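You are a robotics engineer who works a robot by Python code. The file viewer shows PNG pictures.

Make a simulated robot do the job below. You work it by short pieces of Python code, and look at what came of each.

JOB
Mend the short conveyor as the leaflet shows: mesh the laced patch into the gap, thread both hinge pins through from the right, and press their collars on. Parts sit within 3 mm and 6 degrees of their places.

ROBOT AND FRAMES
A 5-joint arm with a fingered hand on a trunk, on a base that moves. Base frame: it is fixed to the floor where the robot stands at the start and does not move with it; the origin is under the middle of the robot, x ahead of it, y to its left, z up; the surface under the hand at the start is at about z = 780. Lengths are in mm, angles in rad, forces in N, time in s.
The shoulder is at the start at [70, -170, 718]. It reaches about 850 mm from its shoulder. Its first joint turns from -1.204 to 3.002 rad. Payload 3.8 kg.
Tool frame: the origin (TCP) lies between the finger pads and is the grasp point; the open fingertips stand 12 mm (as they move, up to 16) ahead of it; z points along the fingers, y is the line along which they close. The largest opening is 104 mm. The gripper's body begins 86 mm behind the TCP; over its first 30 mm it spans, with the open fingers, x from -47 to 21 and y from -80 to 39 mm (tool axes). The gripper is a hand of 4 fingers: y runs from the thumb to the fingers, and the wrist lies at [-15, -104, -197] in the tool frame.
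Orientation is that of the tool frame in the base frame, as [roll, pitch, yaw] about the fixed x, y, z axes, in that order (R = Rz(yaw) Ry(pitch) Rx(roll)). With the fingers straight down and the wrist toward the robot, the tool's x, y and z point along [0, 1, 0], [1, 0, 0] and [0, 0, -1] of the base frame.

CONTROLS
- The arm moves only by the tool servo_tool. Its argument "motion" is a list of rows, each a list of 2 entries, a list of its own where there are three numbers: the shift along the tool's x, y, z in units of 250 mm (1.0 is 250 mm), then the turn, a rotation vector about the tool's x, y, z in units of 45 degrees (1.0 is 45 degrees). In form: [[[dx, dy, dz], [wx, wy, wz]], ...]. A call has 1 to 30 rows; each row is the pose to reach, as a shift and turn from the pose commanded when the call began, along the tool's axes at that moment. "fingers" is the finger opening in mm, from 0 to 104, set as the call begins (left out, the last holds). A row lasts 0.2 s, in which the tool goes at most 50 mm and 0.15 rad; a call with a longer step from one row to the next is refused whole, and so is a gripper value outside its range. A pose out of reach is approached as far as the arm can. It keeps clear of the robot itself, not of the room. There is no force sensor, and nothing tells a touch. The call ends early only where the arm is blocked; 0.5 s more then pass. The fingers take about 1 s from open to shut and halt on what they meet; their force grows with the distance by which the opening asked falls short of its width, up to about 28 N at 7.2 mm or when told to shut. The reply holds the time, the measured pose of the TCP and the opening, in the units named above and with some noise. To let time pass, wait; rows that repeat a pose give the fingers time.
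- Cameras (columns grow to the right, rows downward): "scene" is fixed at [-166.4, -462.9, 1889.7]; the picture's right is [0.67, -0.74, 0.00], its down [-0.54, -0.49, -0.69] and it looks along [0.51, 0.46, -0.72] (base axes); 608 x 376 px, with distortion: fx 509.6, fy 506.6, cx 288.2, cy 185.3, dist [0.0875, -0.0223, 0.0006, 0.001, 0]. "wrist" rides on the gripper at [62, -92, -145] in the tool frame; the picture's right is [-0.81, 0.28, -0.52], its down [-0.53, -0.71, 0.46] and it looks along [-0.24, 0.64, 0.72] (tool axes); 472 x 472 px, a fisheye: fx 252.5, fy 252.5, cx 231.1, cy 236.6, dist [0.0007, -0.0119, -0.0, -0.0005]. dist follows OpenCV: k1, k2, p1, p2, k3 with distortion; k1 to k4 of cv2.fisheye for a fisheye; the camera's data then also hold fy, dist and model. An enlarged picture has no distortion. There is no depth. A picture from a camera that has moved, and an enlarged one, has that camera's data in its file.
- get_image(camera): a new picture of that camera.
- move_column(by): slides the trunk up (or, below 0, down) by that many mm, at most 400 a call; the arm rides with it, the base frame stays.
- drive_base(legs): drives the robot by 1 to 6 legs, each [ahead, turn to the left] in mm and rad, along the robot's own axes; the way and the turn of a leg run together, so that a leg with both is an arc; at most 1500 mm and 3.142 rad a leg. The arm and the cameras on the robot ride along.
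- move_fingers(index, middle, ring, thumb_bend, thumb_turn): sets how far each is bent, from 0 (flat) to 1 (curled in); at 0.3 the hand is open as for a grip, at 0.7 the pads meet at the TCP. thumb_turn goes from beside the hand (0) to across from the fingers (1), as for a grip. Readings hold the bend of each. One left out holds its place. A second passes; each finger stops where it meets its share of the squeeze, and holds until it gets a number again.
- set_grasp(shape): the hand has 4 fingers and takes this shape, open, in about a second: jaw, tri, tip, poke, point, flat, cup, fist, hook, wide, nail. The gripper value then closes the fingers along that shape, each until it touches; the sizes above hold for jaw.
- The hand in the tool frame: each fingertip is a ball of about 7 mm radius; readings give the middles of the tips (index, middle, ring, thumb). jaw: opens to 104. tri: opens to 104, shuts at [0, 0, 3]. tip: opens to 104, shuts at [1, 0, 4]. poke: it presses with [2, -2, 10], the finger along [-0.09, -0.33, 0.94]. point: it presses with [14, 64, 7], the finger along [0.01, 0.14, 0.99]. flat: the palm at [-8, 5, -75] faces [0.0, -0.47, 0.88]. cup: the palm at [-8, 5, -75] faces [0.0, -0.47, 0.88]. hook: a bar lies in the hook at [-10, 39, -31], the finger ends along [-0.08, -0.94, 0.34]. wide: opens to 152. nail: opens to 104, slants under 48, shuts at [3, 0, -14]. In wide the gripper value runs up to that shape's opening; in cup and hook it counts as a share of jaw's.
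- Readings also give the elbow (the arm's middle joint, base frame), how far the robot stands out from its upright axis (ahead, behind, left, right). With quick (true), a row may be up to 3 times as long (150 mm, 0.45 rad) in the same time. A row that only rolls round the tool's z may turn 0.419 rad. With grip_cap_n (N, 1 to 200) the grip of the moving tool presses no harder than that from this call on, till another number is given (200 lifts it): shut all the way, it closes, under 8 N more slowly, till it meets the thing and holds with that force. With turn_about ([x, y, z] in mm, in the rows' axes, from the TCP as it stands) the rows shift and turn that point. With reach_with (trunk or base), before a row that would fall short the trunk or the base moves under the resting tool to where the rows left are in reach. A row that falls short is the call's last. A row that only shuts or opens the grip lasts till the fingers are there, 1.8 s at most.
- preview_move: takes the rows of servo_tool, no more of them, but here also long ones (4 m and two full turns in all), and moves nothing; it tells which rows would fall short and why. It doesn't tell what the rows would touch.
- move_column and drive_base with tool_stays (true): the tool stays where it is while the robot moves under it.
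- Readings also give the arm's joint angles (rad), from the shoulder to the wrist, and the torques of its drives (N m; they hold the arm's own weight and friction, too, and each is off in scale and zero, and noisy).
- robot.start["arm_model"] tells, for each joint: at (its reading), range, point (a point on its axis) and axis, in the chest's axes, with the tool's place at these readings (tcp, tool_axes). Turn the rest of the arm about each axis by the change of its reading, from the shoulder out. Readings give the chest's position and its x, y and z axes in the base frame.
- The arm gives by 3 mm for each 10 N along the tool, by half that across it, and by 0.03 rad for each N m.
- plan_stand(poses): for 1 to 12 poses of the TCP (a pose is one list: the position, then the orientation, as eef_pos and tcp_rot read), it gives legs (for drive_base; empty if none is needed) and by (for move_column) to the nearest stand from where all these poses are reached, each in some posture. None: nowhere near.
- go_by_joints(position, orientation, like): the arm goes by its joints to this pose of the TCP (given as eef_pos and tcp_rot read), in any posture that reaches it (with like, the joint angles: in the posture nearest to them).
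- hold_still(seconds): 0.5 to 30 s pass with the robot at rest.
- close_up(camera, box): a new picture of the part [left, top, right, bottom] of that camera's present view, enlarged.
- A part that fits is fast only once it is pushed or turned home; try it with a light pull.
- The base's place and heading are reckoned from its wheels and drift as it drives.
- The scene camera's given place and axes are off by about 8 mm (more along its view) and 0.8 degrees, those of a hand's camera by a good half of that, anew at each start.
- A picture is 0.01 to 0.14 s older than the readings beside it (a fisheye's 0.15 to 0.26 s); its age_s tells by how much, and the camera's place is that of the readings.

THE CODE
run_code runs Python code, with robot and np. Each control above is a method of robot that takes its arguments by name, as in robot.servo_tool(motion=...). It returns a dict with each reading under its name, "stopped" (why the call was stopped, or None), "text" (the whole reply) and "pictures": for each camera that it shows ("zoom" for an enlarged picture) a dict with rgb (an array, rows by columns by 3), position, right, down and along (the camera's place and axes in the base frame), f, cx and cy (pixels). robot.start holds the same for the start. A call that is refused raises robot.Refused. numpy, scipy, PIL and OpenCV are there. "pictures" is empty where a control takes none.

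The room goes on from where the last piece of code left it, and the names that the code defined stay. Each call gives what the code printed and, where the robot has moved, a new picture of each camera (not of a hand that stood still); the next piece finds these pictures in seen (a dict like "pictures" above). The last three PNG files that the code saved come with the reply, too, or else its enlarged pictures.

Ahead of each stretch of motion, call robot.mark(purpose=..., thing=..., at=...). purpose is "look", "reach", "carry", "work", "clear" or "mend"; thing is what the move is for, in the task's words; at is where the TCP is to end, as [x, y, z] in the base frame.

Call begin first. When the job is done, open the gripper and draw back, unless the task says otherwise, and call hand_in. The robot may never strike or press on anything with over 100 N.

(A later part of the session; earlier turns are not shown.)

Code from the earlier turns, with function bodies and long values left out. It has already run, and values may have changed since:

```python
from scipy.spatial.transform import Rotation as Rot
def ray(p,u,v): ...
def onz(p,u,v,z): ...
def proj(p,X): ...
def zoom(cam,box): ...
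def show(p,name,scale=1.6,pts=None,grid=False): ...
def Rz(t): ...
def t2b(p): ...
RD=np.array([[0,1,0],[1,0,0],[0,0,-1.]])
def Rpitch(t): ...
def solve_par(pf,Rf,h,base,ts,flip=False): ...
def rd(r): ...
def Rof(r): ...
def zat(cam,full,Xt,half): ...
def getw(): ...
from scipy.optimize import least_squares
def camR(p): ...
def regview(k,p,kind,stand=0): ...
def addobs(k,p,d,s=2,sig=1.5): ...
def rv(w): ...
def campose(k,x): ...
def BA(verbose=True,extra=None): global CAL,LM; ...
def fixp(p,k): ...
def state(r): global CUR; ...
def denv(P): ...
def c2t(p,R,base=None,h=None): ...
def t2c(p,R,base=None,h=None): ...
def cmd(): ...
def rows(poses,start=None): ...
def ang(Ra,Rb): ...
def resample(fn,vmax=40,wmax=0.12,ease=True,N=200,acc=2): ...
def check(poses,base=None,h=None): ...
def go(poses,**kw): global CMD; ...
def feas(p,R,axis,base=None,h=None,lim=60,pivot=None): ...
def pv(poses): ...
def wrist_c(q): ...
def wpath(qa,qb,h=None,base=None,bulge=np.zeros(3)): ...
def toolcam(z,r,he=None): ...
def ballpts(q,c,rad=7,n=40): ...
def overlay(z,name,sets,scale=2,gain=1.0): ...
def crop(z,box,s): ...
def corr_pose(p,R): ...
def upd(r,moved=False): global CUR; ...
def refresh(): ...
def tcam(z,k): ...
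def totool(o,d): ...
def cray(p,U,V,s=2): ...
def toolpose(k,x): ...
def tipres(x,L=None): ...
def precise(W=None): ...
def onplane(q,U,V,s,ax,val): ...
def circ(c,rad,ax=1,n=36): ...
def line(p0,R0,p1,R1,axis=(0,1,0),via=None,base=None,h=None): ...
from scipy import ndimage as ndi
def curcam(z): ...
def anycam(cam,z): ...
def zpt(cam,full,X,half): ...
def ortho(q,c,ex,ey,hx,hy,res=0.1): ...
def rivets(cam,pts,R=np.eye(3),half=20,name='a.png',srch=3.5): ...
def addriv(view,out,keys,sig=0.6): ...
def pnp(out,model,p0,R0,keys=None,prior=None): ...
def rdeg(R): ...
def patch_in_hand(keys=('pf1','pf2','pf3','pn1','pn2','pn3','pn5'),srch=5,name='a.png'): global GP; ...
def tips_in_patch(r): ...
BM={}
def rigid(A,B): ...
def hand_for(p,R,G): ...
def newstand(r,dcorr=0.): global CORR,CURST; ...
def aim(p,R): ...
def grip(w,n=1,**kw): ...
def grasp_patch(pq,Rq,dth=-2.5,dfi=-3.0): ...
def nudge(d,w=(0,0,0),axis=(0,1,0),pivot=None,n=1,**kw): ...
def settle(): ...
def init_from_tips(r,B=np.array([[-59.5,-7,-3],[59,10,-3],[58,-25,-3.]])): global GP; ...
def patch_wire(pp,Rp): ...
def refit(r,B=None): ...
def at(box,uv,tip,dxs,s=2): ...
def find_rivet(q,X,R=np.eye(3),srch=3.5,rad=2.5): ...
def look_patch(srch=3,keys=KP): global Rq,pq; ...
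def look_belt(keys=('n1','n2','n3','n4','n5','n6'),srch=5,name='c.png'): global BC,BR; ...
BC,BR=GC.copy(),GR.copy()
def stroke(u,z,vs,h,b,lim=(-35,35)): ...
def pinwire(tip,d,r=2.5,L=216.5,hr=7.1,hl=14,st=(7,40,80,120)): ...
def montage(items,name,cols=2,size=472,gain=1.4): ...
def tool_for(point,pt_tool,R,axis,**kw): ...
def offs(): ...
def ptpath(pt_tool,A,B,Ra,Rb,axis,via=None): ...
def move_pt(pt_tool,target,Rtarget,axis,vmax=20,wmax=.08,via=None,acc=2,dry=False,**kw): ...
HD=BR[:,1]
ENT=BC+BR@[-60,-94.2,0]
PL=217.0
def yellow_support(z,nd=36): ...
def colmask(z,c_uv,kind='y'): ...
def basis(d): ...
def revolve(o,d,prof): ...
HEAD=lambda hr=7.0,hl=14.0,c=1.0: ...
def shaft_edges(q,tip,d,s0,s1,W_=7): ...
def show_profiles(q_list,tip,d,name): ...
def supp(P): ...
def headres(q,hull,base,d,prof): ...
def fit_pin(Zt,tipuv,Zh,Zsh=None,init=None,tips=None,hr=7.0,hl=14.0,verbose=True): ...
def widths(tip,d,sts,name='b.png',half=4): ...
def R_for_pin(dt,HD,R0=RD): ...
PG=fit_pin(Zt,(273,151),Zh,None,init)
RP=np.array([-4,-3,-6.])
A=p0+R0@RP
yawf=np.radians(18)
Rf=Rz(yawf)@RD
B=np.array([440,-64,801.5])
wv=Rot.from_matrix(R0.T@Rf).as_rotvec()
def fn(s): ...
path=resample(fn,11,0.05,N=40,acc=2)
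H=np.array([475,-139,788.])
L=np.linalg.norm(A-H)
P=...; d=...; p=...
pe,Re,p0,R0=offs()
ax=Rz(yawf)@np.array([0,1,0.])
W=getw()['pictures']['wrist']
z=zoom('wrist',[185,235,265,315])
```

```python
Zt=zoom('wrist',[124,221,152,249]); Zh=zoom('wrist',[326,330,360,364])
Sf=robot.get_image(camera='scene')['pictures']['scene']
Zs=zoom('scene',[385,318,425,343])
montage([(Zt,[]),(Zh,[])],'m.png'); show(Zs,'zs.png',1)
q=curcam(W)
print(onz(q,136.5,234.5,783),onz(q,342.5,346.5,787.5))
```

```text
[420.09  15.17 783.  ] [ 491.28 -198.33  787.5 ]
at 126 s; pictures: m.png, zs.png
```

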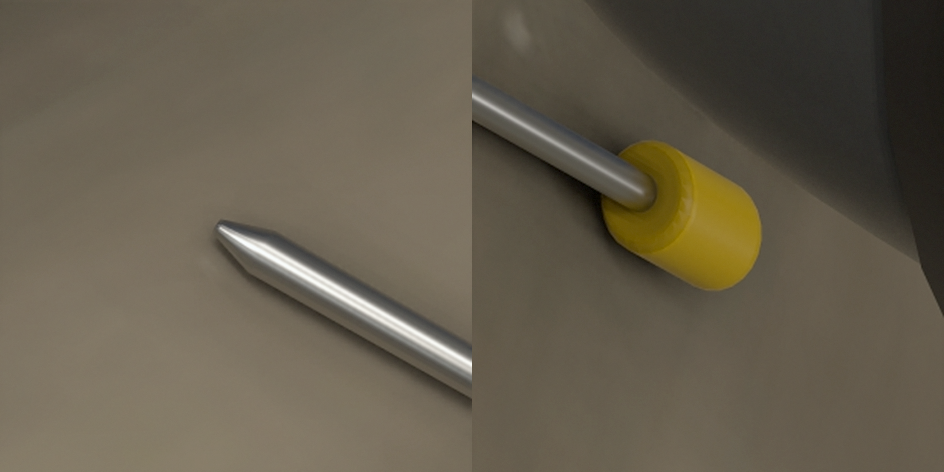

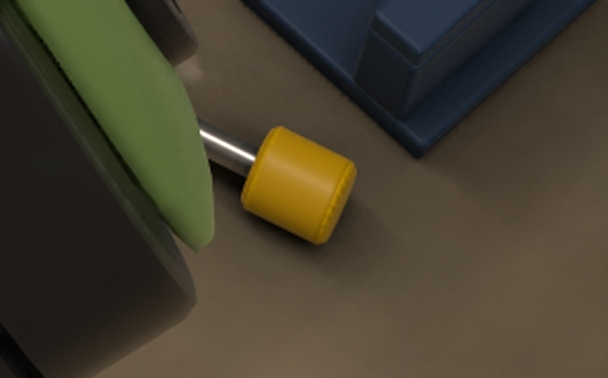

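```python
print(PG)
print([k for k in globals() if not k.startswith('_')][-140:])
print(robot.start.keys())
print(robot.start.get('text')[:3000])
```

```text
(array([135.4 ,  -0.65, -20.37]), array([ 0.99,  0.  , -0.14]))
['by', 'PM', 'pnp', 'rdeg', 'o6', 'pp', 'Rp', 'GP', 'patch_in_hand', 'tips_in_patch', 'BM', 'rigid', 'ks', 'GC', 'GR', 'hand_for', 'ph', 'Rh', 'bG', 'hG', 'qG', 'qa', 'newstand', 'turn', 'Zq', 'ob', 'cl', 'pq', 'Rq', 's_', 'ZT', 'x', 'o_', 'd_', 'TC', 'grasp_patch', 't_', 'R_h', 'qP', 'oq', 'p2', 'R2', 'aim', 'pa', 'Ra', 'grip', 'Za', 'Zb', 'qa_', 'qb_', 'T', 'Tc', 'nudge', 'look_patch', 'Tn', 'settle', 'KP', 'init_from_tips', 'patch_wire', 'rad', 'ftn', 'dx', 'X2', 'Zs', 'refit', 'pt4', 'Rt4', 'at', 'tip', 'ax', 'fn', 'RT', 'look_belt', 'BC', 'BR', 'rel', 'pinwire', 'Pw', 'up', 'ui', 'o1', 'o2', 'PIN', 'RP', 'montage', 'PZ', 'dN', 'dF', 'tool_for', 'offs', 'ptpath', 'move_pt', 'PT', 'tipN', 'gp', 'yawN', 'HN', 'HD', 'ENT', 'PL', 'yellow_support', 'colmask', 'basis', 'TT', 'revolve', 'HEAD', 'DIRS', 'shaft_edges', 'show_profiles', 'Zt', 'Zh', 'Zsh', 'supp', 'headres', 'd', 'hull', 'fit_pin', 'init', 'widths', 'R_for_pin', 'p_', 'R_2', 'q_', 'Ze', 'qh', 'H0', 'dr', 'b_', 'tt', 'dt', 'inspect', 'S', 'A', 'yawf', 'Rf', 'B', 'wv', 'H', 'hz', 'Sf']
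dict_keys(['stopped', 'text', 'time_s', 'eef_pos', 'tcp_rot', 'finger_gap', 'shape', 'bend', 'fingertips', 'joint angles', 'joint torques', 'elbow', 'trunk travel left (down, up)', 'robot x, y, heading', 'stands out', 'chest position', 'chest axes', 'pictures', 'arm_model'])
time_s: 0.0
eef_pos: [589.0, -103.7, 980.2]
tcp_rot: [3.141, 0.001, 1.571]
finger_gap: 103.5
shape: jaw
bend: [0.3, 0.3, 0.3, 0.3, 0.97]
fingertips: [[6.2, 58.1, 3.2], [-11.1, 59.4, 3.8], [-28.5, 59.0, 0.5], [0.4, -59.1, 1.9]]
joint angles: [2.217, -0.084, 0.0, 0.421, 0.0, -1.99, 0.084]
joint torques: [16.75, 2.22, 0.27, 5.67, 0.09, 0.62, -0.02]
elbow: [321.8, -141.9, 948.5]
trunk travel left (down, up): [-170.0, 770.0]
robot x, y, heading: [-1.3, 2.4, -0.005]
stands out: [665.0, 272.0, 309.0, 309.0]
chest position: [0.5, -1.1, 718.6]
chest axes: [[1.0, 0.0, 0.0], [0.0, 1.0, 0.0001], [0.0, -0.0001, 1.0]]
at 126 s; pictures: none, as the robot has not moved
```

```python
qt=curcam(Zt); qh=curcam(Zh)
tipT=onz(qt,217,228,783.0); headT=onz(qh,209,215,787.5); dT=(tipT-headT); print(tipT,headT,np.linalg.norm(dT)); dT/=np.linalg.norm(dT)
yawT=np.arctan2(-dT[0],dT[1]); print(np.degrees(yawT))
G=tipT-dT*136; axT=Rz(yawT)@np.array([0,1,0.])
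pe,Re,p0,R0=offs(); print(pe-p0)
tgt=G+np.array([0,0,0.]); tgt[2]=822
f=feas(tgt-axT*3,Rz(yawT)@RD,axT); print(np.degrees(f[2]))
path=resample(line(p0,R0,f[0],f[1],axis=axT,via=p0+[0,0,30]),22,.06,N=30,acc=1); check(path)
robot.mark(purpose='reach',thing='hinge pin',at=[float(x) for x in t2b(G)])
r=go(path,fingers=14)
r=robot.set_grasp(shape='nail'); upd(r); print(r['text'])
```

```text
[419.68  16.07 783.  ] [ 490.55 -196.96  787.5 ] 224.55336735093746
18.400353483890587
[2.19 4.29 2.08]
6.918272639361153
rows 5 max res 0.0000 min margin 0.40 min clear 96
t 127.2 at [ 465.36 -111.61  822.9 ] err [1.81 4.2  0.9 ] rot err [ 0.24  0.01 -0.02] gap 13.4
time_s: 128.1
eef_pos: [447.4, -175.1, 822.9]
tcp_rot: [-3.022, -0.002, 1.758]
finger_gap: 98.4
shape: nail
bend: [0.31, 0.92, 0.95, 0.3, 0.97]
fingertips: [[1.4, 58.3, 3.3], [-8.7, -3.7, -44.5], [-25.4, -7.5, -55.9], [0.1, -58.1, 2.2]]
joint angles: [-0.745, 0.691, 0.0, 1.539, 0.0, -0.454, 1.201]
joint torques: [-3.04, 10.59, 0.15, 3.33, 0.1, 0.21, 0.08]
elbow: [222.0, -328.1, 1242.2]
trunk travel left (down, up): [-909.0, 31.0]
robot x, y, heading: [-1.0, -1.9, 0.818]
stands out: [272.0, 272.0, 309.0, 508.0]
chest position: [0.2, -0.7, 1455.6]
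chest axes: [[0.6807, 0.7326, 0.0], [-0.7326, 0.6807, 0.0002], [0.0001, -0.0002, 1.0]]
at 128 s; pictures: scene, wrist
```

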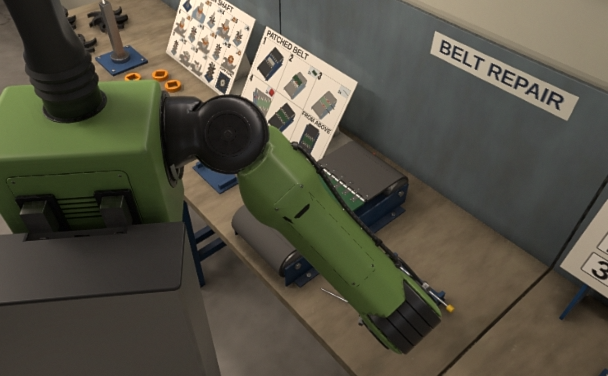

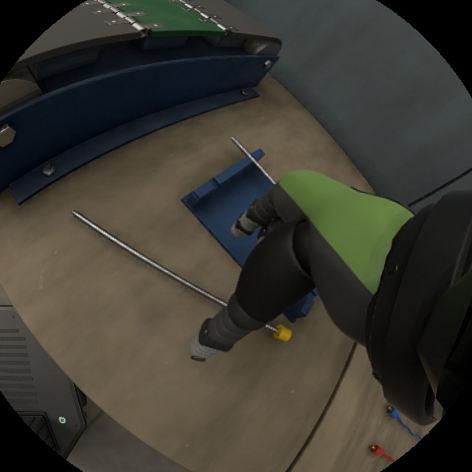

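```python
r=grip(15); r=settle(); print(r['fingertips'])
W=getw()['pictures']['wrist']; pe,Re=precise(W); print(pe,rdeg(Re@RD.T))
q=curcam(W); T=pe+np.array(r['fingertips'])@Re.T; print(T)
overlay(W,'w.png',[(q,pinwire(tipT,dT),(255,0,255)),(q,ballpts(q,T[0],6.5),(0,255,0)),(q,ballpts(q,T[3],7.6),(0,255,0))])
z=zoom('wrist',[195,225,275,305]); qz=curcam(z)
overlay(z,'z.png',[(qz,ballpts(qz,T[0],6.5),(0,255,0)),(qz,ballpts(qz,T[3],7.6),(0,255,0))],gain=1.6)
```

```text
t 130.4 gap 15.4 nail [[2.7, 14.8, -14.1], [-9.7, -4.2, -46.7], [-25.4, -7.5, -55.9], [2.6, -14.6, -15.3]] [0.73, 0.93, 0.95, 0.5, 1.0] None
[[2.7, 14.8, -14.1], [-9.7, -4.2, -46.7], [-24.9, -7.1, -54.8], [2.6, -14.6, -15.3]]
[ 465.3  -111.42  823.28] [-0.97  6.76 18.26]
[[ 480.   -103.75  835.53]
 [ 469.66 -120.3   870.13]
 [ 472.61 -135.35  878.49]
 [ 452.45 -112.97  840.21]]
at 131 s; pictures: scene, wrist, w.png, z.png
```

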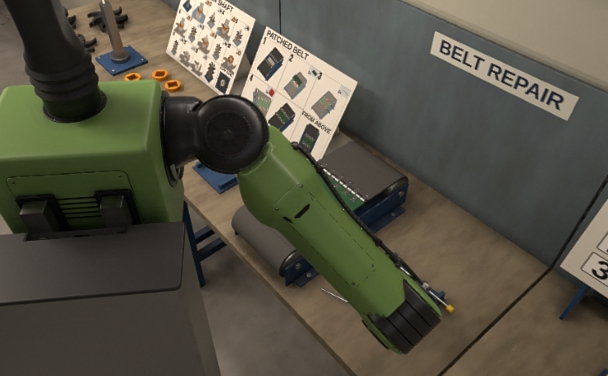

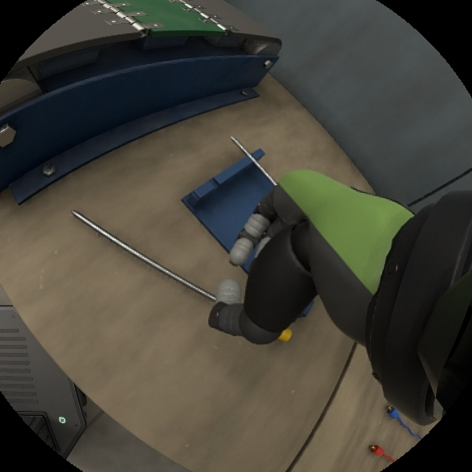

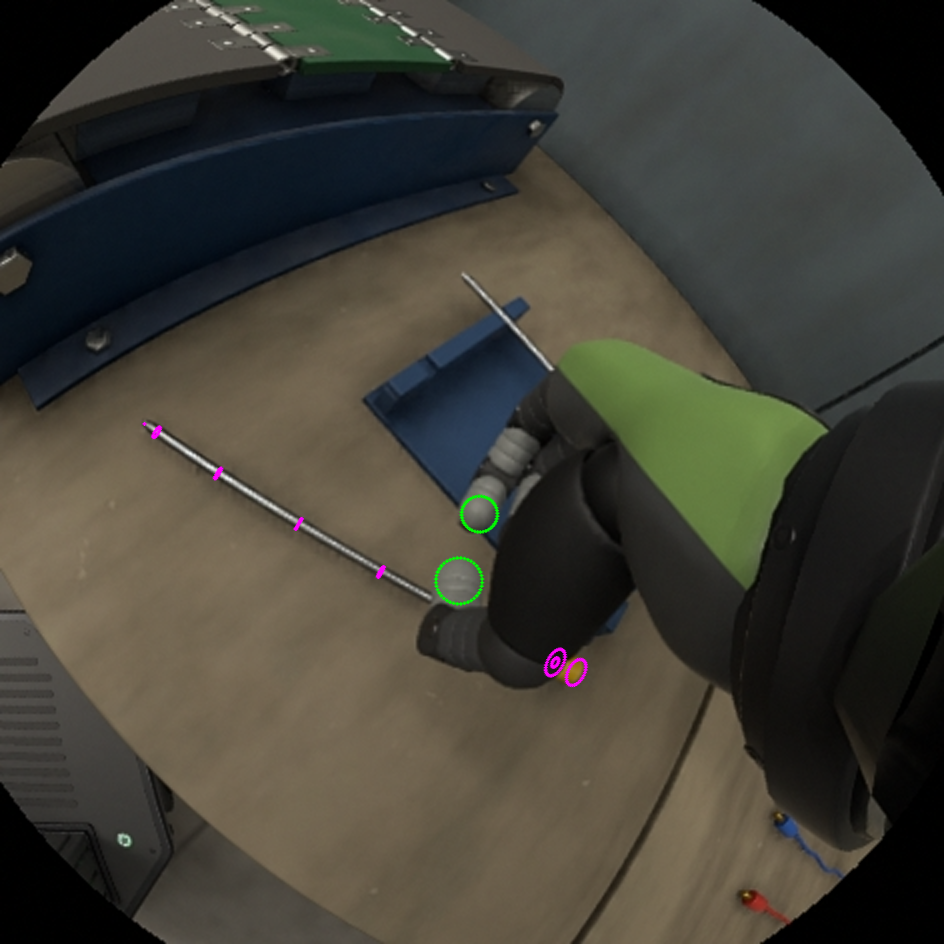

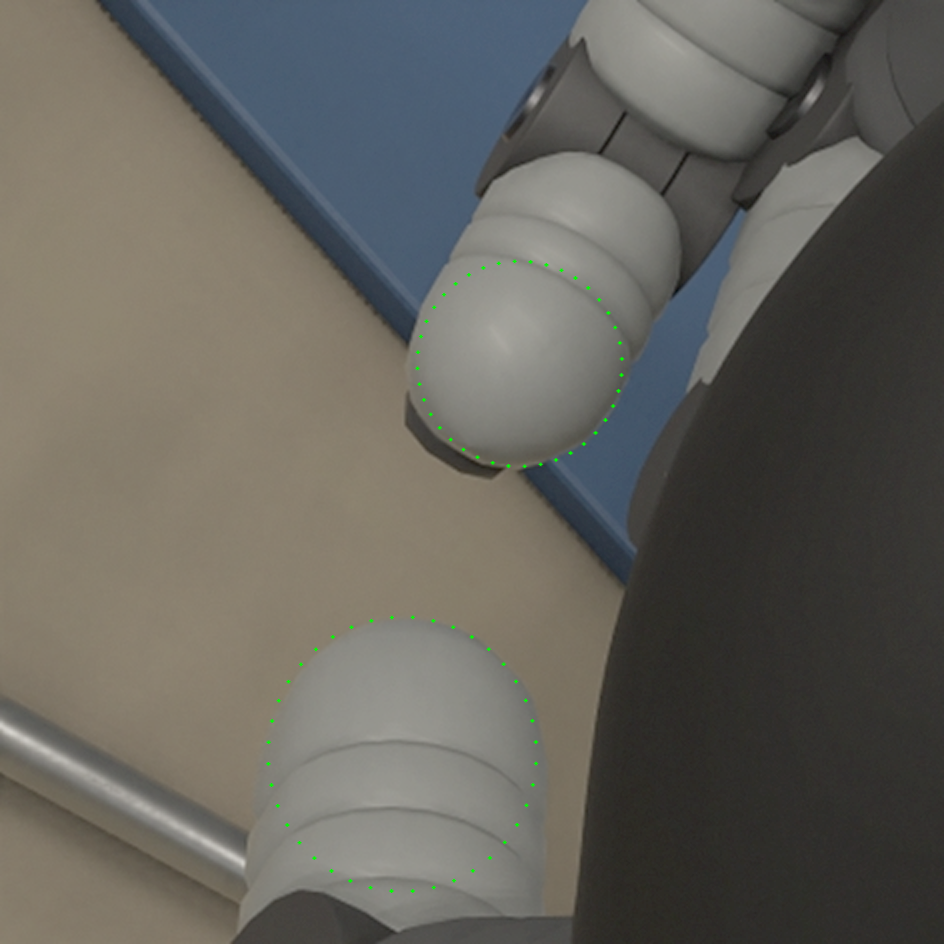

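```python
qk=toolcam(z,None); 
def onx(q,u,v,x):
    o,d=ray(q,u,v); return o+d*(x-o[0])/d[0]
z2=zoom('wrist',[226,248,256,278]); show(z2,'z2.png',2); 
for xx in (2.0,2.7,3.4):
    print(xx,onx(qk,445/2,462/2,xx),onx(qk,520/2,363/2,xx))
for w in (3,4,5):
    print(w,onx(qk,406/2,425/2,2.7+w),onx(qk,492/2,478/2,2.7-w))
```

```text
2.0 [ 2.   11.14 -5.91] [  2.    15.98 -12.67]
2.7 [ 2.7   9.85 -7.65] [  2.7   14.64 -14.34]
3.4 [ 3.4   8.57 -9.4 ] [  3.4  13.3 -16. ]
3 [ 5.7  11.43 -6.69] [-0.3   9.96 -8.71]
4 [ 6.7   9.47 -9.35] [-1.3  11.7  -6.36]
5 [  7.7   7.5 -12. ] [-2.3  13.44 -4.  ]
at 131 s; pictures: z2.png
```

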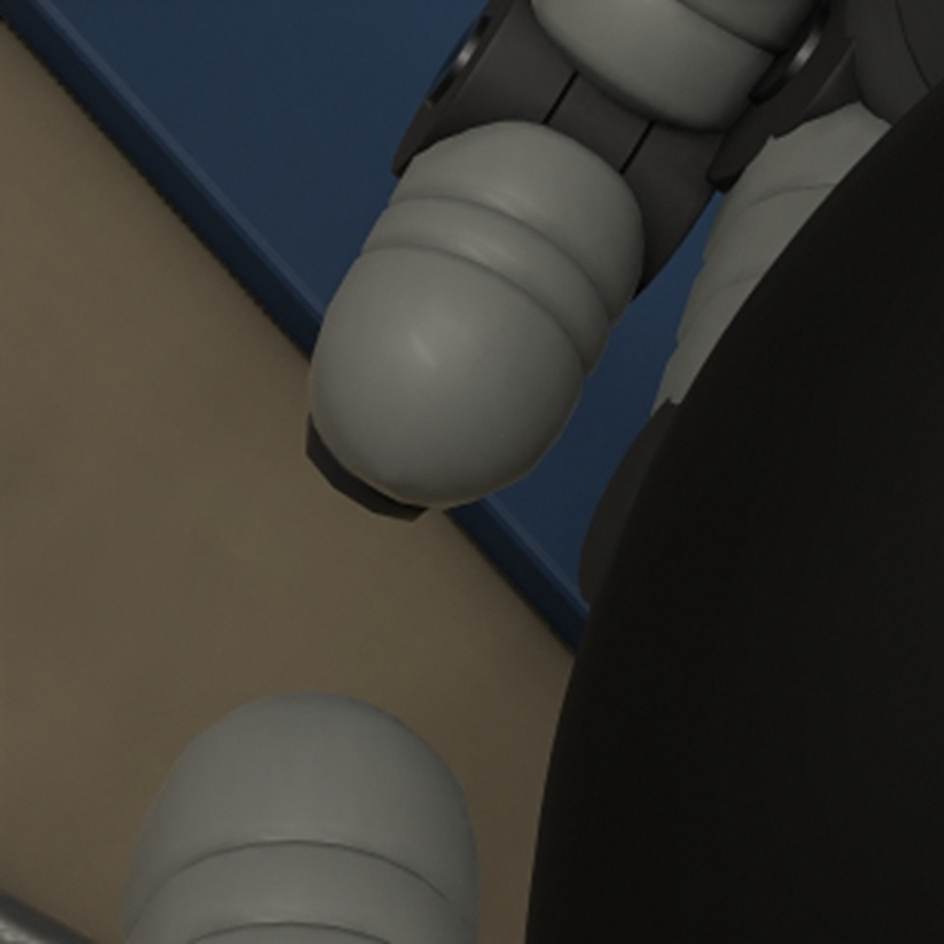

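```python
NP=np.array([2.7,0,-7.7])
tg=G.copy(); tg[2]=783.2
r=move_pt(NP,tg,Rz(yawT)@RD,axT,vmax=14,acc=2); r=settle()
W=getw()['pictures']['wrist']; pe,Re=precise(W); print('nail pt',pe+Re@NP,'target',tg,r['fingertips'])
def pin_on_table(W,tip0,head0):
    Zt=zpt('wrist',W,tip0,14); Zh=zpt('wrist',W,head0,17); return Zt,Zh
Zt,Zh=pin_on_table(W,tipT,headT); z=zoom('wrist',[200,235,270,305])
montage([(Zt,[(curcam(Zt),pinwire(tipT,dT),(255,0,255))]),(Zh,[(curcam(Zh),pinwire(tipT,dT),(255,0,255))]),(z,[]),(W,[])],'m.png')
```

```text
rows 6 max res 0.0000 min margin 0.41 min clear 68
end tilt [-1.15  6.45 18.51]
t 132.4 at [ 461.93 -116.11  774.2 ] err [ 1.06  4.08 -0.07] rot err [ 0.17 -0.02 -0.09] gap 15.8
nail pt [ 461.3  -111.79  782.85] target [ 462.6  -112.95  783.2 ] [[2.9, 13.6, -14.6], [-9.7, -4.2, -46.7], [-24.9, -7.1, -54.8], [2.6, -14.6, -15.3]]
at 133 s; pictures: scene, wrist, m.png
```

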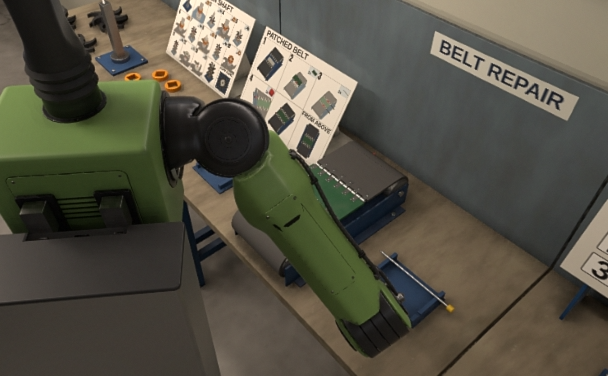

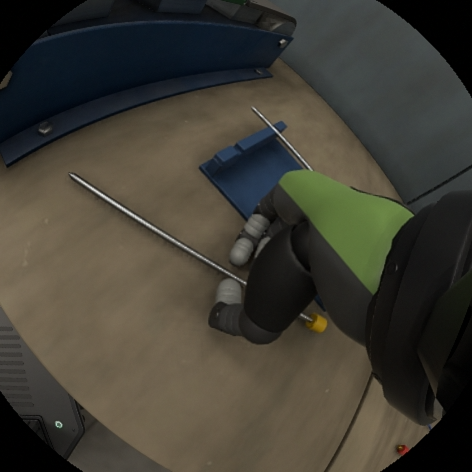

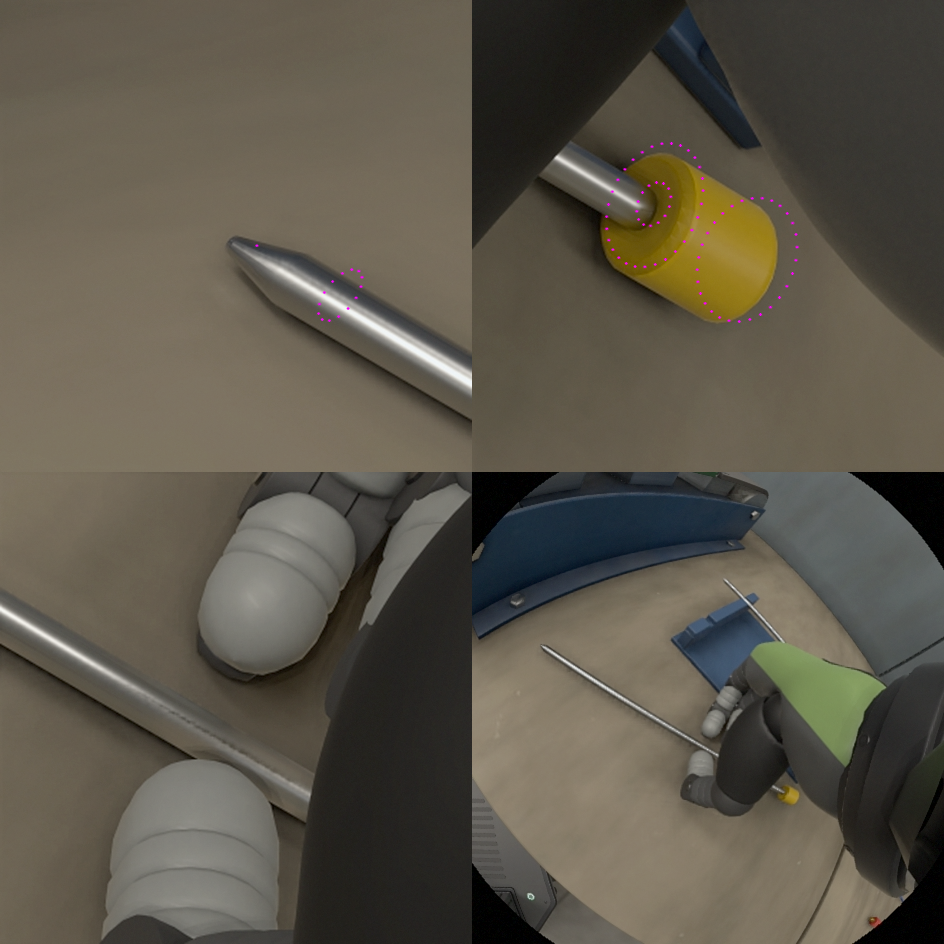

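```python
tt,dt=fit_pin(Zt,(231,241),Zh,None,(tipT,dT))
print('rod at grip',tt-dt*(tt[0]-2.7)/dt[0])
pe,Re=precise(Zt); print(pe+Re@tt, pe+Re@(tt-dt*224))
```

```text
tip(tool) [137.    -2.31 -10.83] dir deg y,z [-0.75 -0.16] at grip [  0.    -0.53 -10.45] sd tip [0.82 1.63 2.5 ] nuis [ 0.01 -0.01  0.    0.    0.  ] cost 4.3
rod at grip [  2.7   -0.57 -10.45]
[417.41  15.15 786.08] [ 490.2  -196.69  785.36]
at 133 s; pictures: none, as the robot has not moved
```

```python
r=grip(0,grip_cap_n=7)
z1=zoom('wrist',[200,235,270,305]); W1=getw()['pictures']['wrist']
robot.mark(purpose='carry',thing='hinge pin',at=[float(x) for x in t2b(ENT-HD*140)])
r=nudge([0,0,14],axis=axT,n=2); r=settle(); print(r['fingertips'],r['finger_gap'])
W=getw()['pictures']['wrist']; z2=zoom('wrist',[200,235,270,305])
montage([(W1,[]),(W,[]),(z1,[]),(z2,[])],'m.png')
```

```text
t 134.4 gap 0.2 nail [[4.0, 4.7, -13.9], [-9.0, -4.3, -51.5], [-24.8, -8.0, -60.1], [2.4, -9.2, -16.2]] [0.76, 0.96, 0.98, 0.5, 1.0] None
slack turn 0.17
t 135.3 at [ 461.86 -114.8   786.4 ] err [ 1.    5.34 -1.87] rot err [ 0.19 -0.07 -0.1 ] gap 0.0
[[5.1, 5.0, -13.4], [-8.7, -2.1, -59.1], [-24.9, -4.0, -65.6], [2.5, -9.0, -16.2]] 0.0
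at 136 s; pictures: scene, wrist, m.png
```

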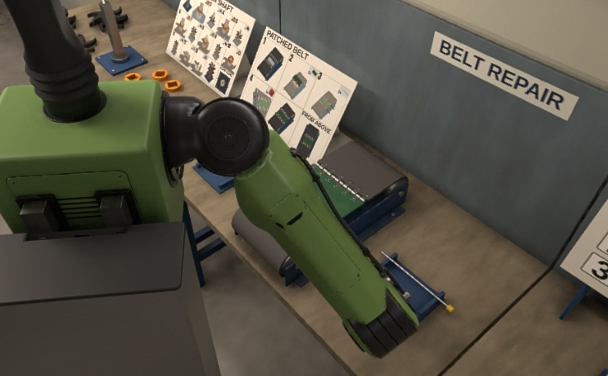

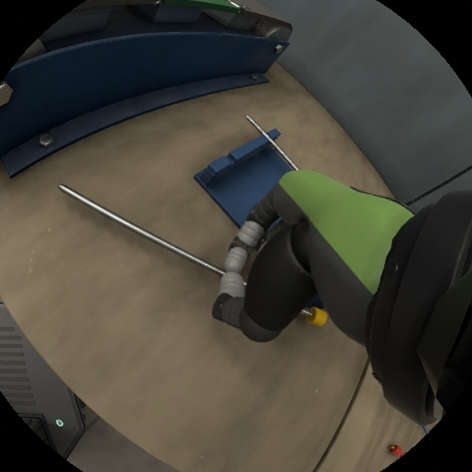

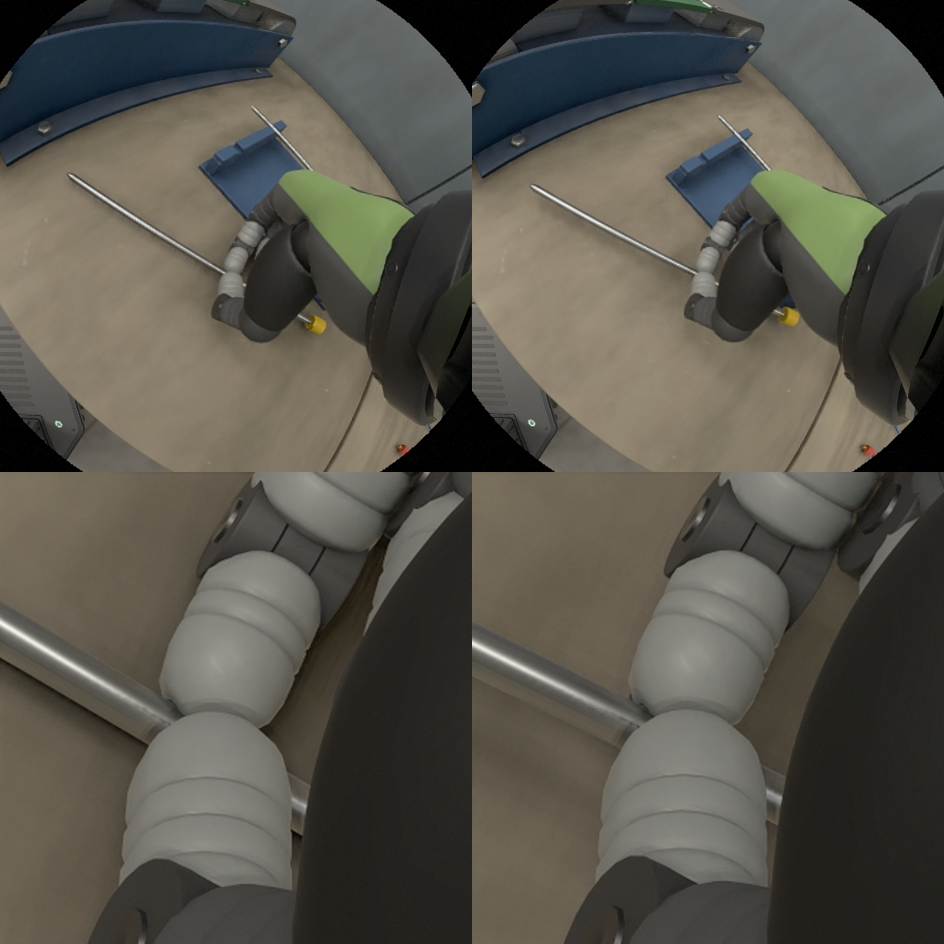

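```python
def tipfind(Z,guess_dir_uv,show_=None):
    """blunt end of the pin's tip in an enlarged picture: farthest point of the shaft's mask along its direction"""
    im=ndi.gaussian_filter(Z['rgb'].astype(float),(0.8,0.8,0)); 
    return im
Zt=zoom('wrist',[46,172,74,200]); Zh=zoom('wrist',[300,300,334,334])
montage([(Zt,[]),(Zh,[])],'m.png')
```

```text
at 136 s; pictures: m.png
```

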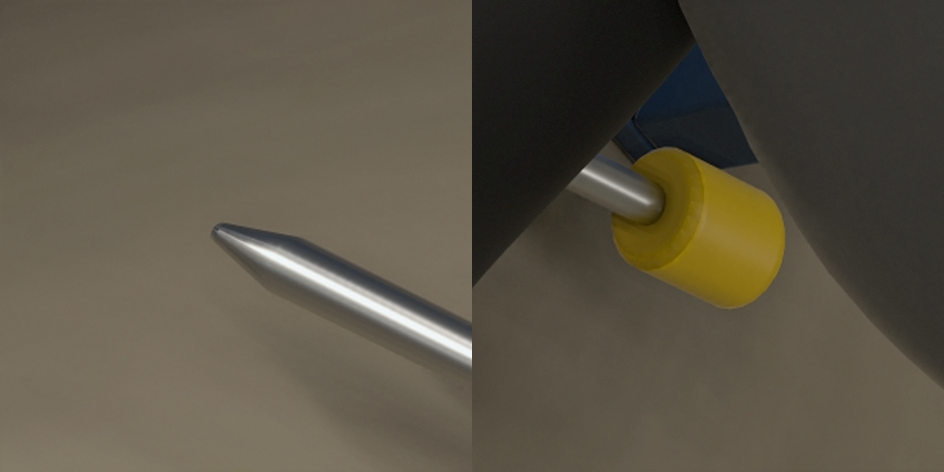

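```python
def fit2(Zt,tipuv,Zh,init,pocket,sgrip,ssd=0.5,psd=0.8,verbose=True):
    """pin in the tool frame"""
    qt=toolcam_z(Zt); qh=toolcam_z(Zh)
    t0,d0=init; a,b=basis(d0); hull=colmask(qh,proj(qh,t0-d0*(PL+7))[0]); o_,dr=ray(qt,*tipuv)
    def un(x): d=d0+a*x[3]*.01+b*x[4]*.01; return t0+x[:3],d/np.linalg.norm(d)
    def f(x):
        t,d=un(x); v=t-o_; L=PL+x[5]; s=(t[0]-pocket[0])/d[0]; g=t-d*s
        return np.concatenate([(v-dr*(v@dr))/0.1,headres(qh,hull,t-d*L,d,HEAD(7+x[6],14+2*x[6]))/0.35,[x[5]/0.5,x[6]/0.06,(s-sgrip)/ssd],(g-pocket)[1:]/psd])
    s=least_squares(f,np.zeros(7)); t,d=un(s.x); C=np.linalg.inv(s.jac.T@s.jac); sg=(t[0]-pocket[0])/d[0]
    if verbose: print('tip',t,'yaw/pitch deg',np.degrees(d[1:]),'grip',t-d*sg,'s',round(sg,2),'sd',np.sqrt(np.diag(C))[:3],'nuis',s.x[5:],'cost',round(s.cost,1))
    return t,d
def toolcam_z(Z):
    """enlarged wrist picture as a camera in the tool frame"""
    q=curcam(Z); pe,Re=precise_z(Z); o=dict(q); o['position']=Re.T@(q['position']-pe)
    for k in ('right','down','along'): o[k]=Re.T@q[k]
    return o
print(Zt.keys()); print(Zt['right'],Zt['along'],W['along'],Zt['cx'],Zt['f'])
precise_z=precise
for sd in (0.5,5):
    t,d=fit2(Zt,(215,229),Zh,(tt,dt),np.array([3.2,-2,-9.7]),135.6,ssd=sd)
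```

```text
dict_keys(['position', 'right', 'down', 'along', 'f', 'cx', 'cy', 'age_s', 'rgb'])
[ 0.48 -0.73  0.48] [ 0.59 -0.13 -0.79] [ 0.59 -0.13 -0.79] 1695.8 1760.8
tip [138.21 -12.92  -7.35] yaw/pitch deg [-4.73  1.03] grip [ 3.2  -1.74 -9.79] s 135.49 sd [0.49 0.53 0.92] nuis [ 0.08 -0.04] cost 4.0
tip [137.48 -13.68  -8.67] yaw/pitch deg [-5.03  0.54] grip [ 3.2  -1.83 -9.93] s 134.81 sd [1.33 1.39 2.42] nuis [ 0.05 -0.01] cost 3.9
at 136 s; pictures: none, as the robot has not moved
```

```python
PG=(t,d); HD=BR[:,1]; ENT=BC+BR@[-60,-94.2,0]; print(ENT,HD)
Rt=R_for_pin(PG[1],HD)
pe,Re=precise(); tp=pe+Re@PG[0]; print(tp)
path=move_pt(PG[0],ENT-HD*12,Rt,HD,vmax=18,wmax=.05,via=[425,15,890],acc=3,dry=True)
for p,R in path: print(np.round(p+R@PG[0]),np.round(p+R@(PG[0]-PG[1]*224)),np.round(p))
robot.mark(purpose='carry',thing='hinge pin',at=[float(x) for x in t2b(path[-1][0])])
r=go(path); r=settle(); print(r['fingertips'])
W=getw()['pictures']['wrist']; q=curcam(W); pe,Re=precise(W)
overlay(W,'w.png',[(q,pinwire(pe+Re@PG[0],Re@PG[1]),(255,0,255)),(q,[ENT],(0,255,0))])
```

```text
[519.57  92.93 887.42] [0. 1. 0.]
[405.5   12.31 799.51]
rows 13 max res 0.0000 min margin 0.36 min clear 85
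end tilt [ 0.29  3.42 -5.2 ]
[406.   6. 801.] [ 494. -200.  801.] [ 461. -120.  791.]
[408.   7. 809.] [ 492. -201.  808.] [ 460. -121.  799.]
[412.   8. 822.] [ 490. -202.  820.] [ 460. -121.  810.]
[419.  11. 837.] [ 488. -202.  835.] [ 462. -120.  826.]
[428.  16. 851.] [ 487. -200.  848.] [ 465. -117.  839.]
[439.  22. 862.] [ 488. -196.  860.] [ 470. -112.  851.]
[452.  30. 871.] [ 491. -191.  870.] [ 476. -106.  860.]
[465.  38. 878.] [ 495. -184.  877.] [484. -98. 867.]
[480.  48. 882.] [ 501. -175.  882.] [493. -89. 872.]
[496.  59. 885.] [ 508. -165.  885.] [504. -79. 875.]
[509.  67. 886.] [ 513. -157.  886.] [512. -71. 876.]
[516.  73. 886.] [ 517. -151.  887.] [518. -65. 876.]
[519.  75. 886.] [ 519. -149.  887.] [520. -63. 876.]
t 138.9 at [520.35 -58.31 875.2 ] err [ 0.51  4.96 -1.13] rot err [ 0.32 -0.1  -0.01] gap 0.0
[[5.1, 5.0, -13.4], [-8.7, -2.1, -59.1], [-24.9, -4.0, -65.6], [2.9, -9.5, -15.2]]
at 139 s; pictures: scene, wrist, w.png
```

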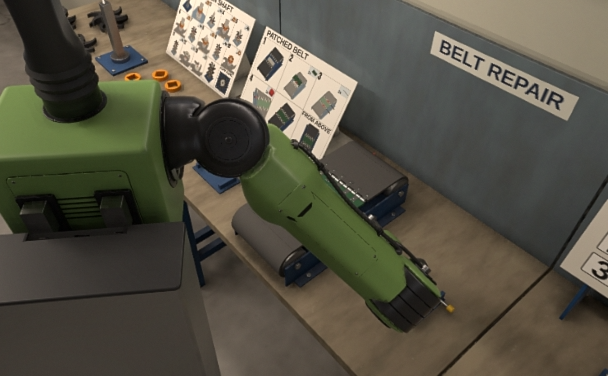

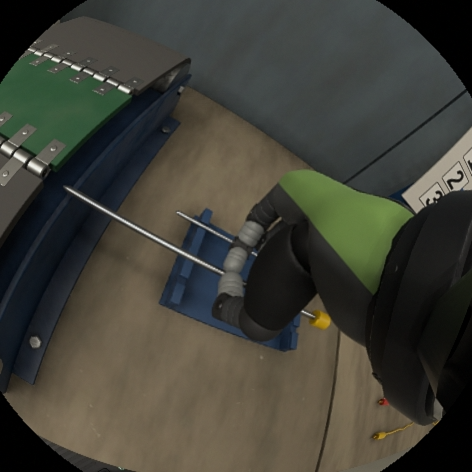

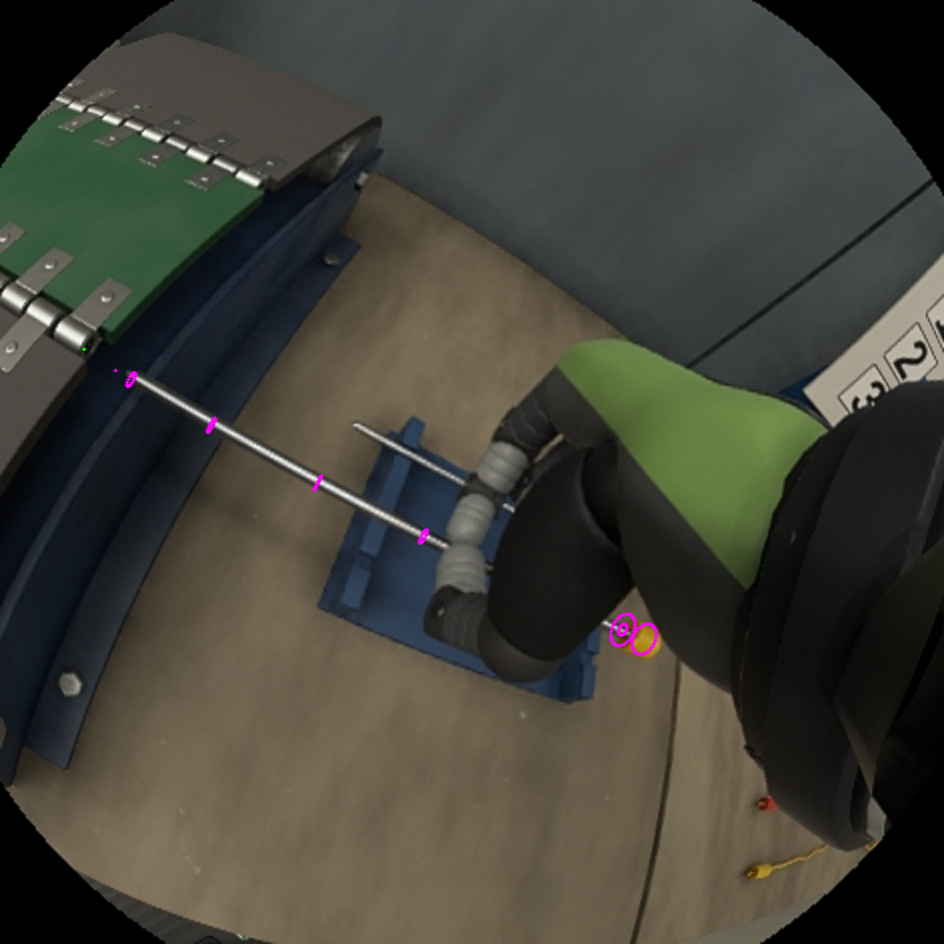

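```python
Zt=zoom('wrist',[50,173,78,201]); Zh=zoom('wrist',[302,302,336,336]); z2=zoom('wrist',[200,235,270,305]); Ze=zoom('wrist',[25,150,81,206])
montage([(Zt,[]),(Zh,[]),(z2,[]),(Ze,[])],'m.png',gain=1.7)
print(BM)
```

```text
{'n1': array([-78. ,  88. ,   4.9]), 'f1': array([78. , 72. ,  4.9]), 'n2': array([-78. ,  56. ,   4.9]), 'f2': array([78. , 40. ,  4.9]), 'n3': array([-78. ,  24. ,   4.9]), 'f3': array([78. ,  8. ,  4.9]), 'n4': array([-78. ,  -8. ,   4.9]), 'f4': array([ 78. , -24. ,   4.9]), 'n5': array([-78. , -40. ,   4.9]), 'f5': array([ 78. , -56. ,   4.9]), 'n6': array([-78. , -72. ,   4.9]), 'f6': array([ 78. , -88. ,   4.9])}
at 139 s; pictures: m.png
```

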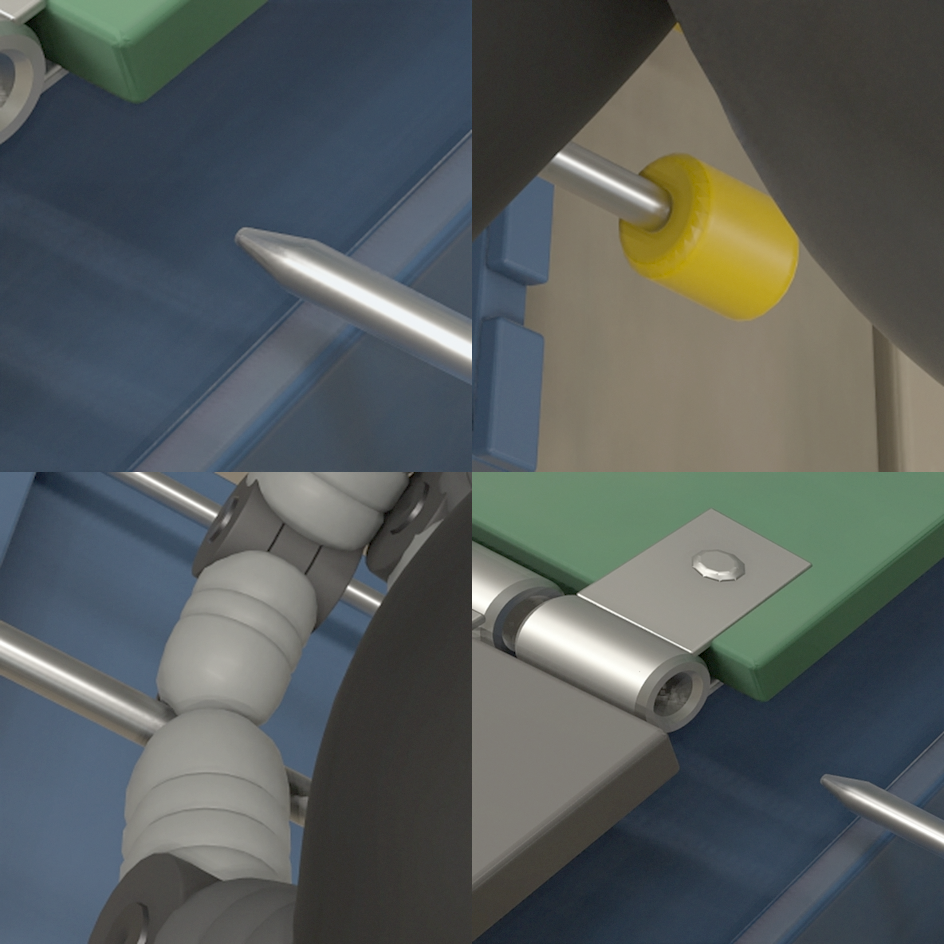

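```python
for sd in (0.5,8):
    t,d=fit2(Zt,(239,235),Zh,PG,np.array([3.2,-2,-9.7]),135.6,ssd=sd)
pe,Re=precise()
o=widths(pe+Re@t,Re@d,[12,20,35,60,90,115])
```

```text
tip [138.17  -6.4    0.67] yaw/pitch deg [-2.02  4.15] grip [ 3.2  -1.64 -9.14] s 135.41 sd [0.43 0.5  0.85] nuis [-0.04 -0.05] cost 5.8
tip [136.79  -7.95  -1.97] yaw/pitch deg [-2.66  3.13] grip [ 3.2  -1.73 -9.29] s 133.94 sd [1.24 1.4  2.39] nuis [-0.16  0.  ] cost 5.2
12 edges -2.50 1.57 width 4.068 centre -0.47
20 edges -2.51 1.87 width 4.371 centre -0.32
35 edges -2.01 1.86 width 3.868 centre -0.07
60 edges -2.48 2.24 width 4.719 centre -0.12
90 edges -2.43 -0.82 width 1.615 centre -1.63
115 edges -2.60 2.42 width 5.022 centre -0.09
at 139 s; pictures: b.png
```

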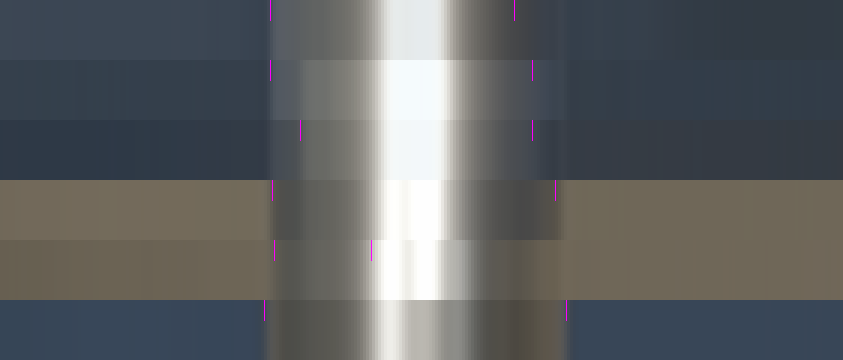

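```python
t,d=fit2(Zt,(239,235),Zh,PG,np.array([3.2,-2,-9.7]),135.6,ssd=0.8); PG=(t,d)
Sf=robot.get_image(camera='scene')['pictures']['scene']
tp=pe+Re@t; dp=Re@d; print(tp,dp)
Zs=zpt('scene',Sf,tp-dp*224,20); qs=tcam(Zs,'s'); overlay(Zs,'a.png',[(qs,pinwire(tp,dp),(255,0,255))],scale=1.3)
Zs2=zpt('scene',Sf,tp,50); qs=tcam(Zs2,'s'); overlay(Zs2,'b.png',[(qs,pinwire(tp,dp),(255,0,255))],scale=1.3)
```

```text
tip [137.97  -6.64   0.27] yaw/pitch deg [-2.11  4.  ] grip [ 3.2  -1.65 -9.16] s 135.19 sd [0.63 0.73 1.23] nuis [-0.06 -0.04] cost 5.7
[525.81  77.89 876.97] [ 0.05  1.   -0.06]
at 139 s; pictures: a.png, b.png
```

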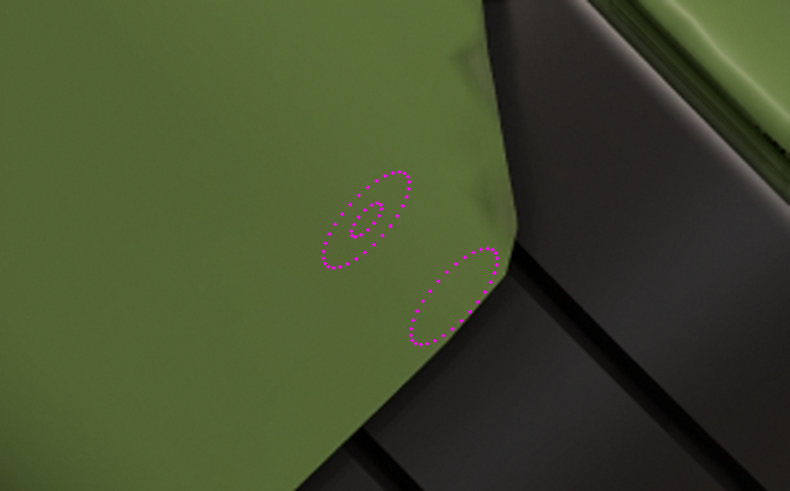

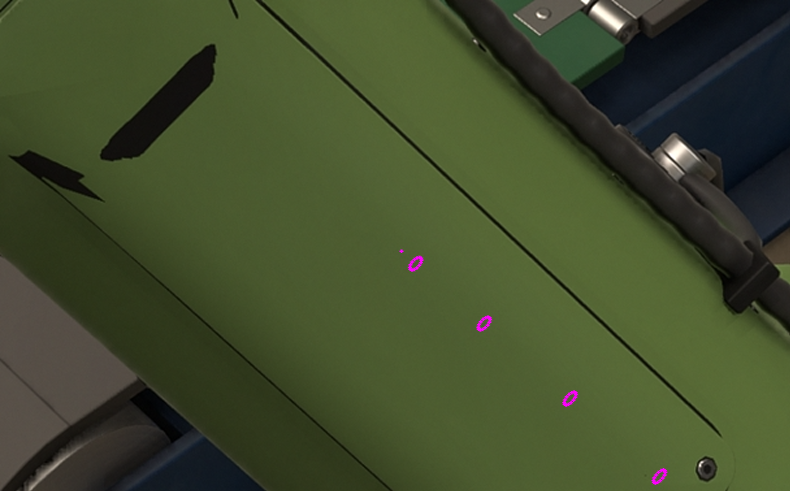

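```python
r=grip(0,grip_cap_n=12); r=settle(); print(r['fingertips'])
Zt2=zoom('wrist',[50,173,78,201]); Zh2=zoom('wrist',[302,302,336,336]); z2=zoom('wrist',[200,235,270,305])
montage([(Zt2,[]),(Zh2,[]),(z2,[]),(getw()['pictures']['wrist'],[])],'m.png',gain=1.7)
```

```text
t 139.9 gap 0.0 nail [[5.1, 5.0, -13.4], [-8.7, -2.1, -59.1], [-25.1, -4.0, -64.6], [2.9, -9.5, -15.2]] [0.76, 1.0, 1.0, 0.5, 1.0] None
[[3.9, 5.2, -12.7], [-8.7, -2.1, -59.1], [-25.1, -4.0, -64.6], [2.9, -9.5, -15.2]]
at 140 s; pictures: scene, wrist, m.png
```

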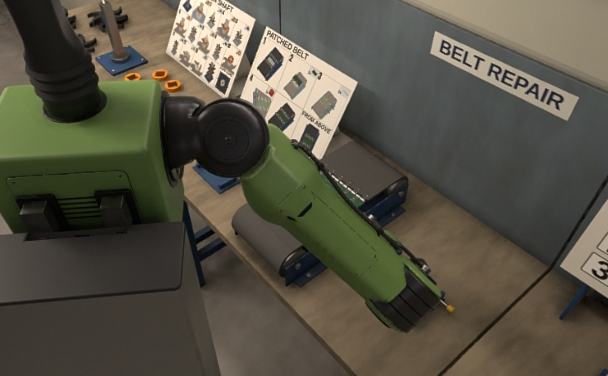

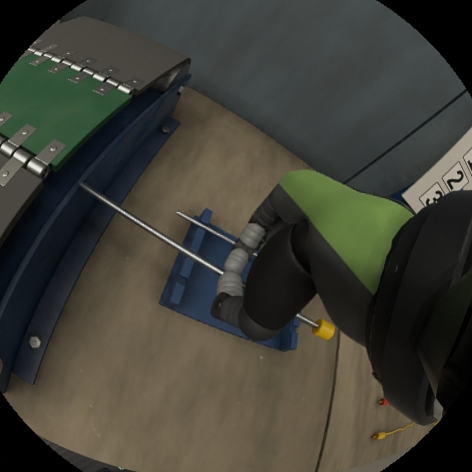

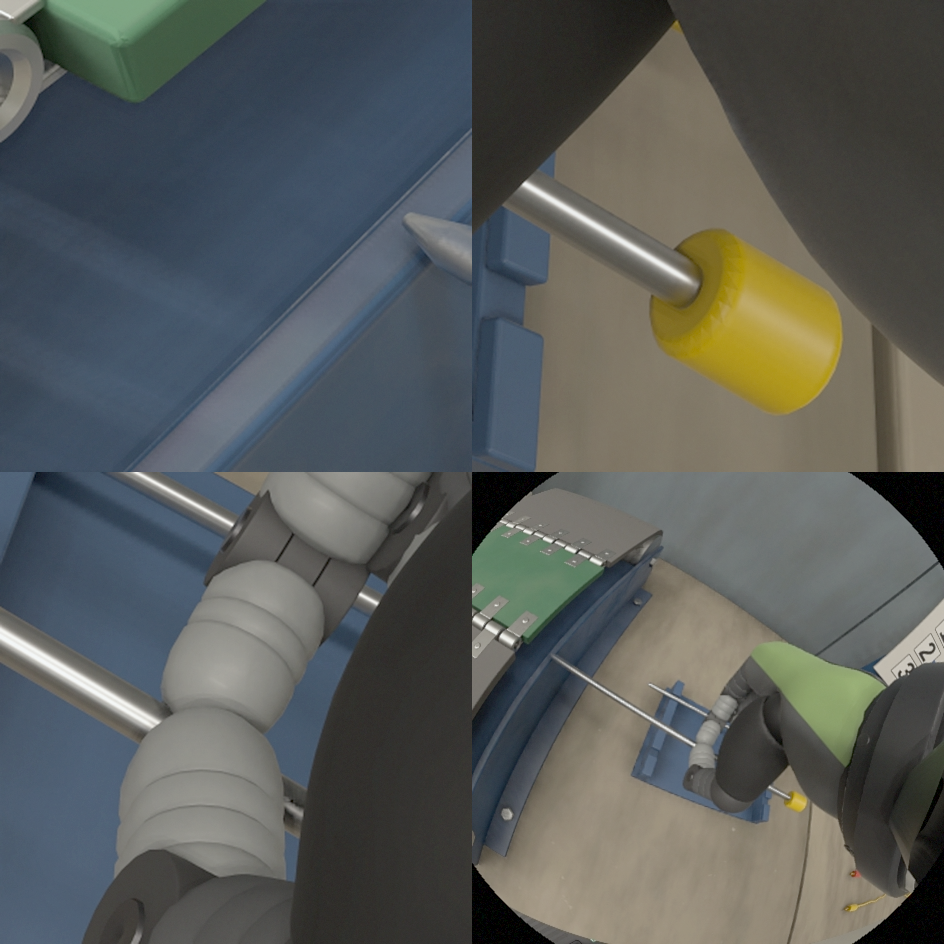

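```python
for sd in (0.5,8):
    t,d=fit2(Zt2,(406,218),Zh2,PG,np.array([3.0,-2,-9.3]),135.3,ssd=sd)
pe,Re=precise(); print(pe+Re@t,Re@d)
r=settle(); print(r['fingertips'])
Zt3=zoom('wrist',[60,173,88,201]); Zh3=zoom('wrist',[306,312,340,346]); z3=zoom('wrist',[200,235,270,305])
montage([(Zt3,[]),(Zh3,[]),(z2,[]),(z3,[])],'m.png',gain=1.7)
```

```text
tip [136.34  10.38  11.26] yaw/pitch deg [5.07 8.43] grip [ 3.   -1.61 -8.66] s 135.35 sd [0.32 0.46 0.7 ] nuis [-0.2  -0.03] cost 2.9
tip [136.55  10.68  11.71] yaw/pitch deg [5.2  8.62] grip [ 3.   -1.63 -8.69] s 135.66 sd [0.83 1.14 1.76] nuis [-0.15 -0.04] cost 2.9
[542.33  74.96 864.5 ] [ 0.17  0.97 -0.15]
[[3.9, 5.2, -12.7], [-8.7, -2.1, -59.1], [-25.1, -4.0, -64.6], [2.9, -9.5, -15.2]]
at 141 s; pictures: scene, wrist, m.png
```

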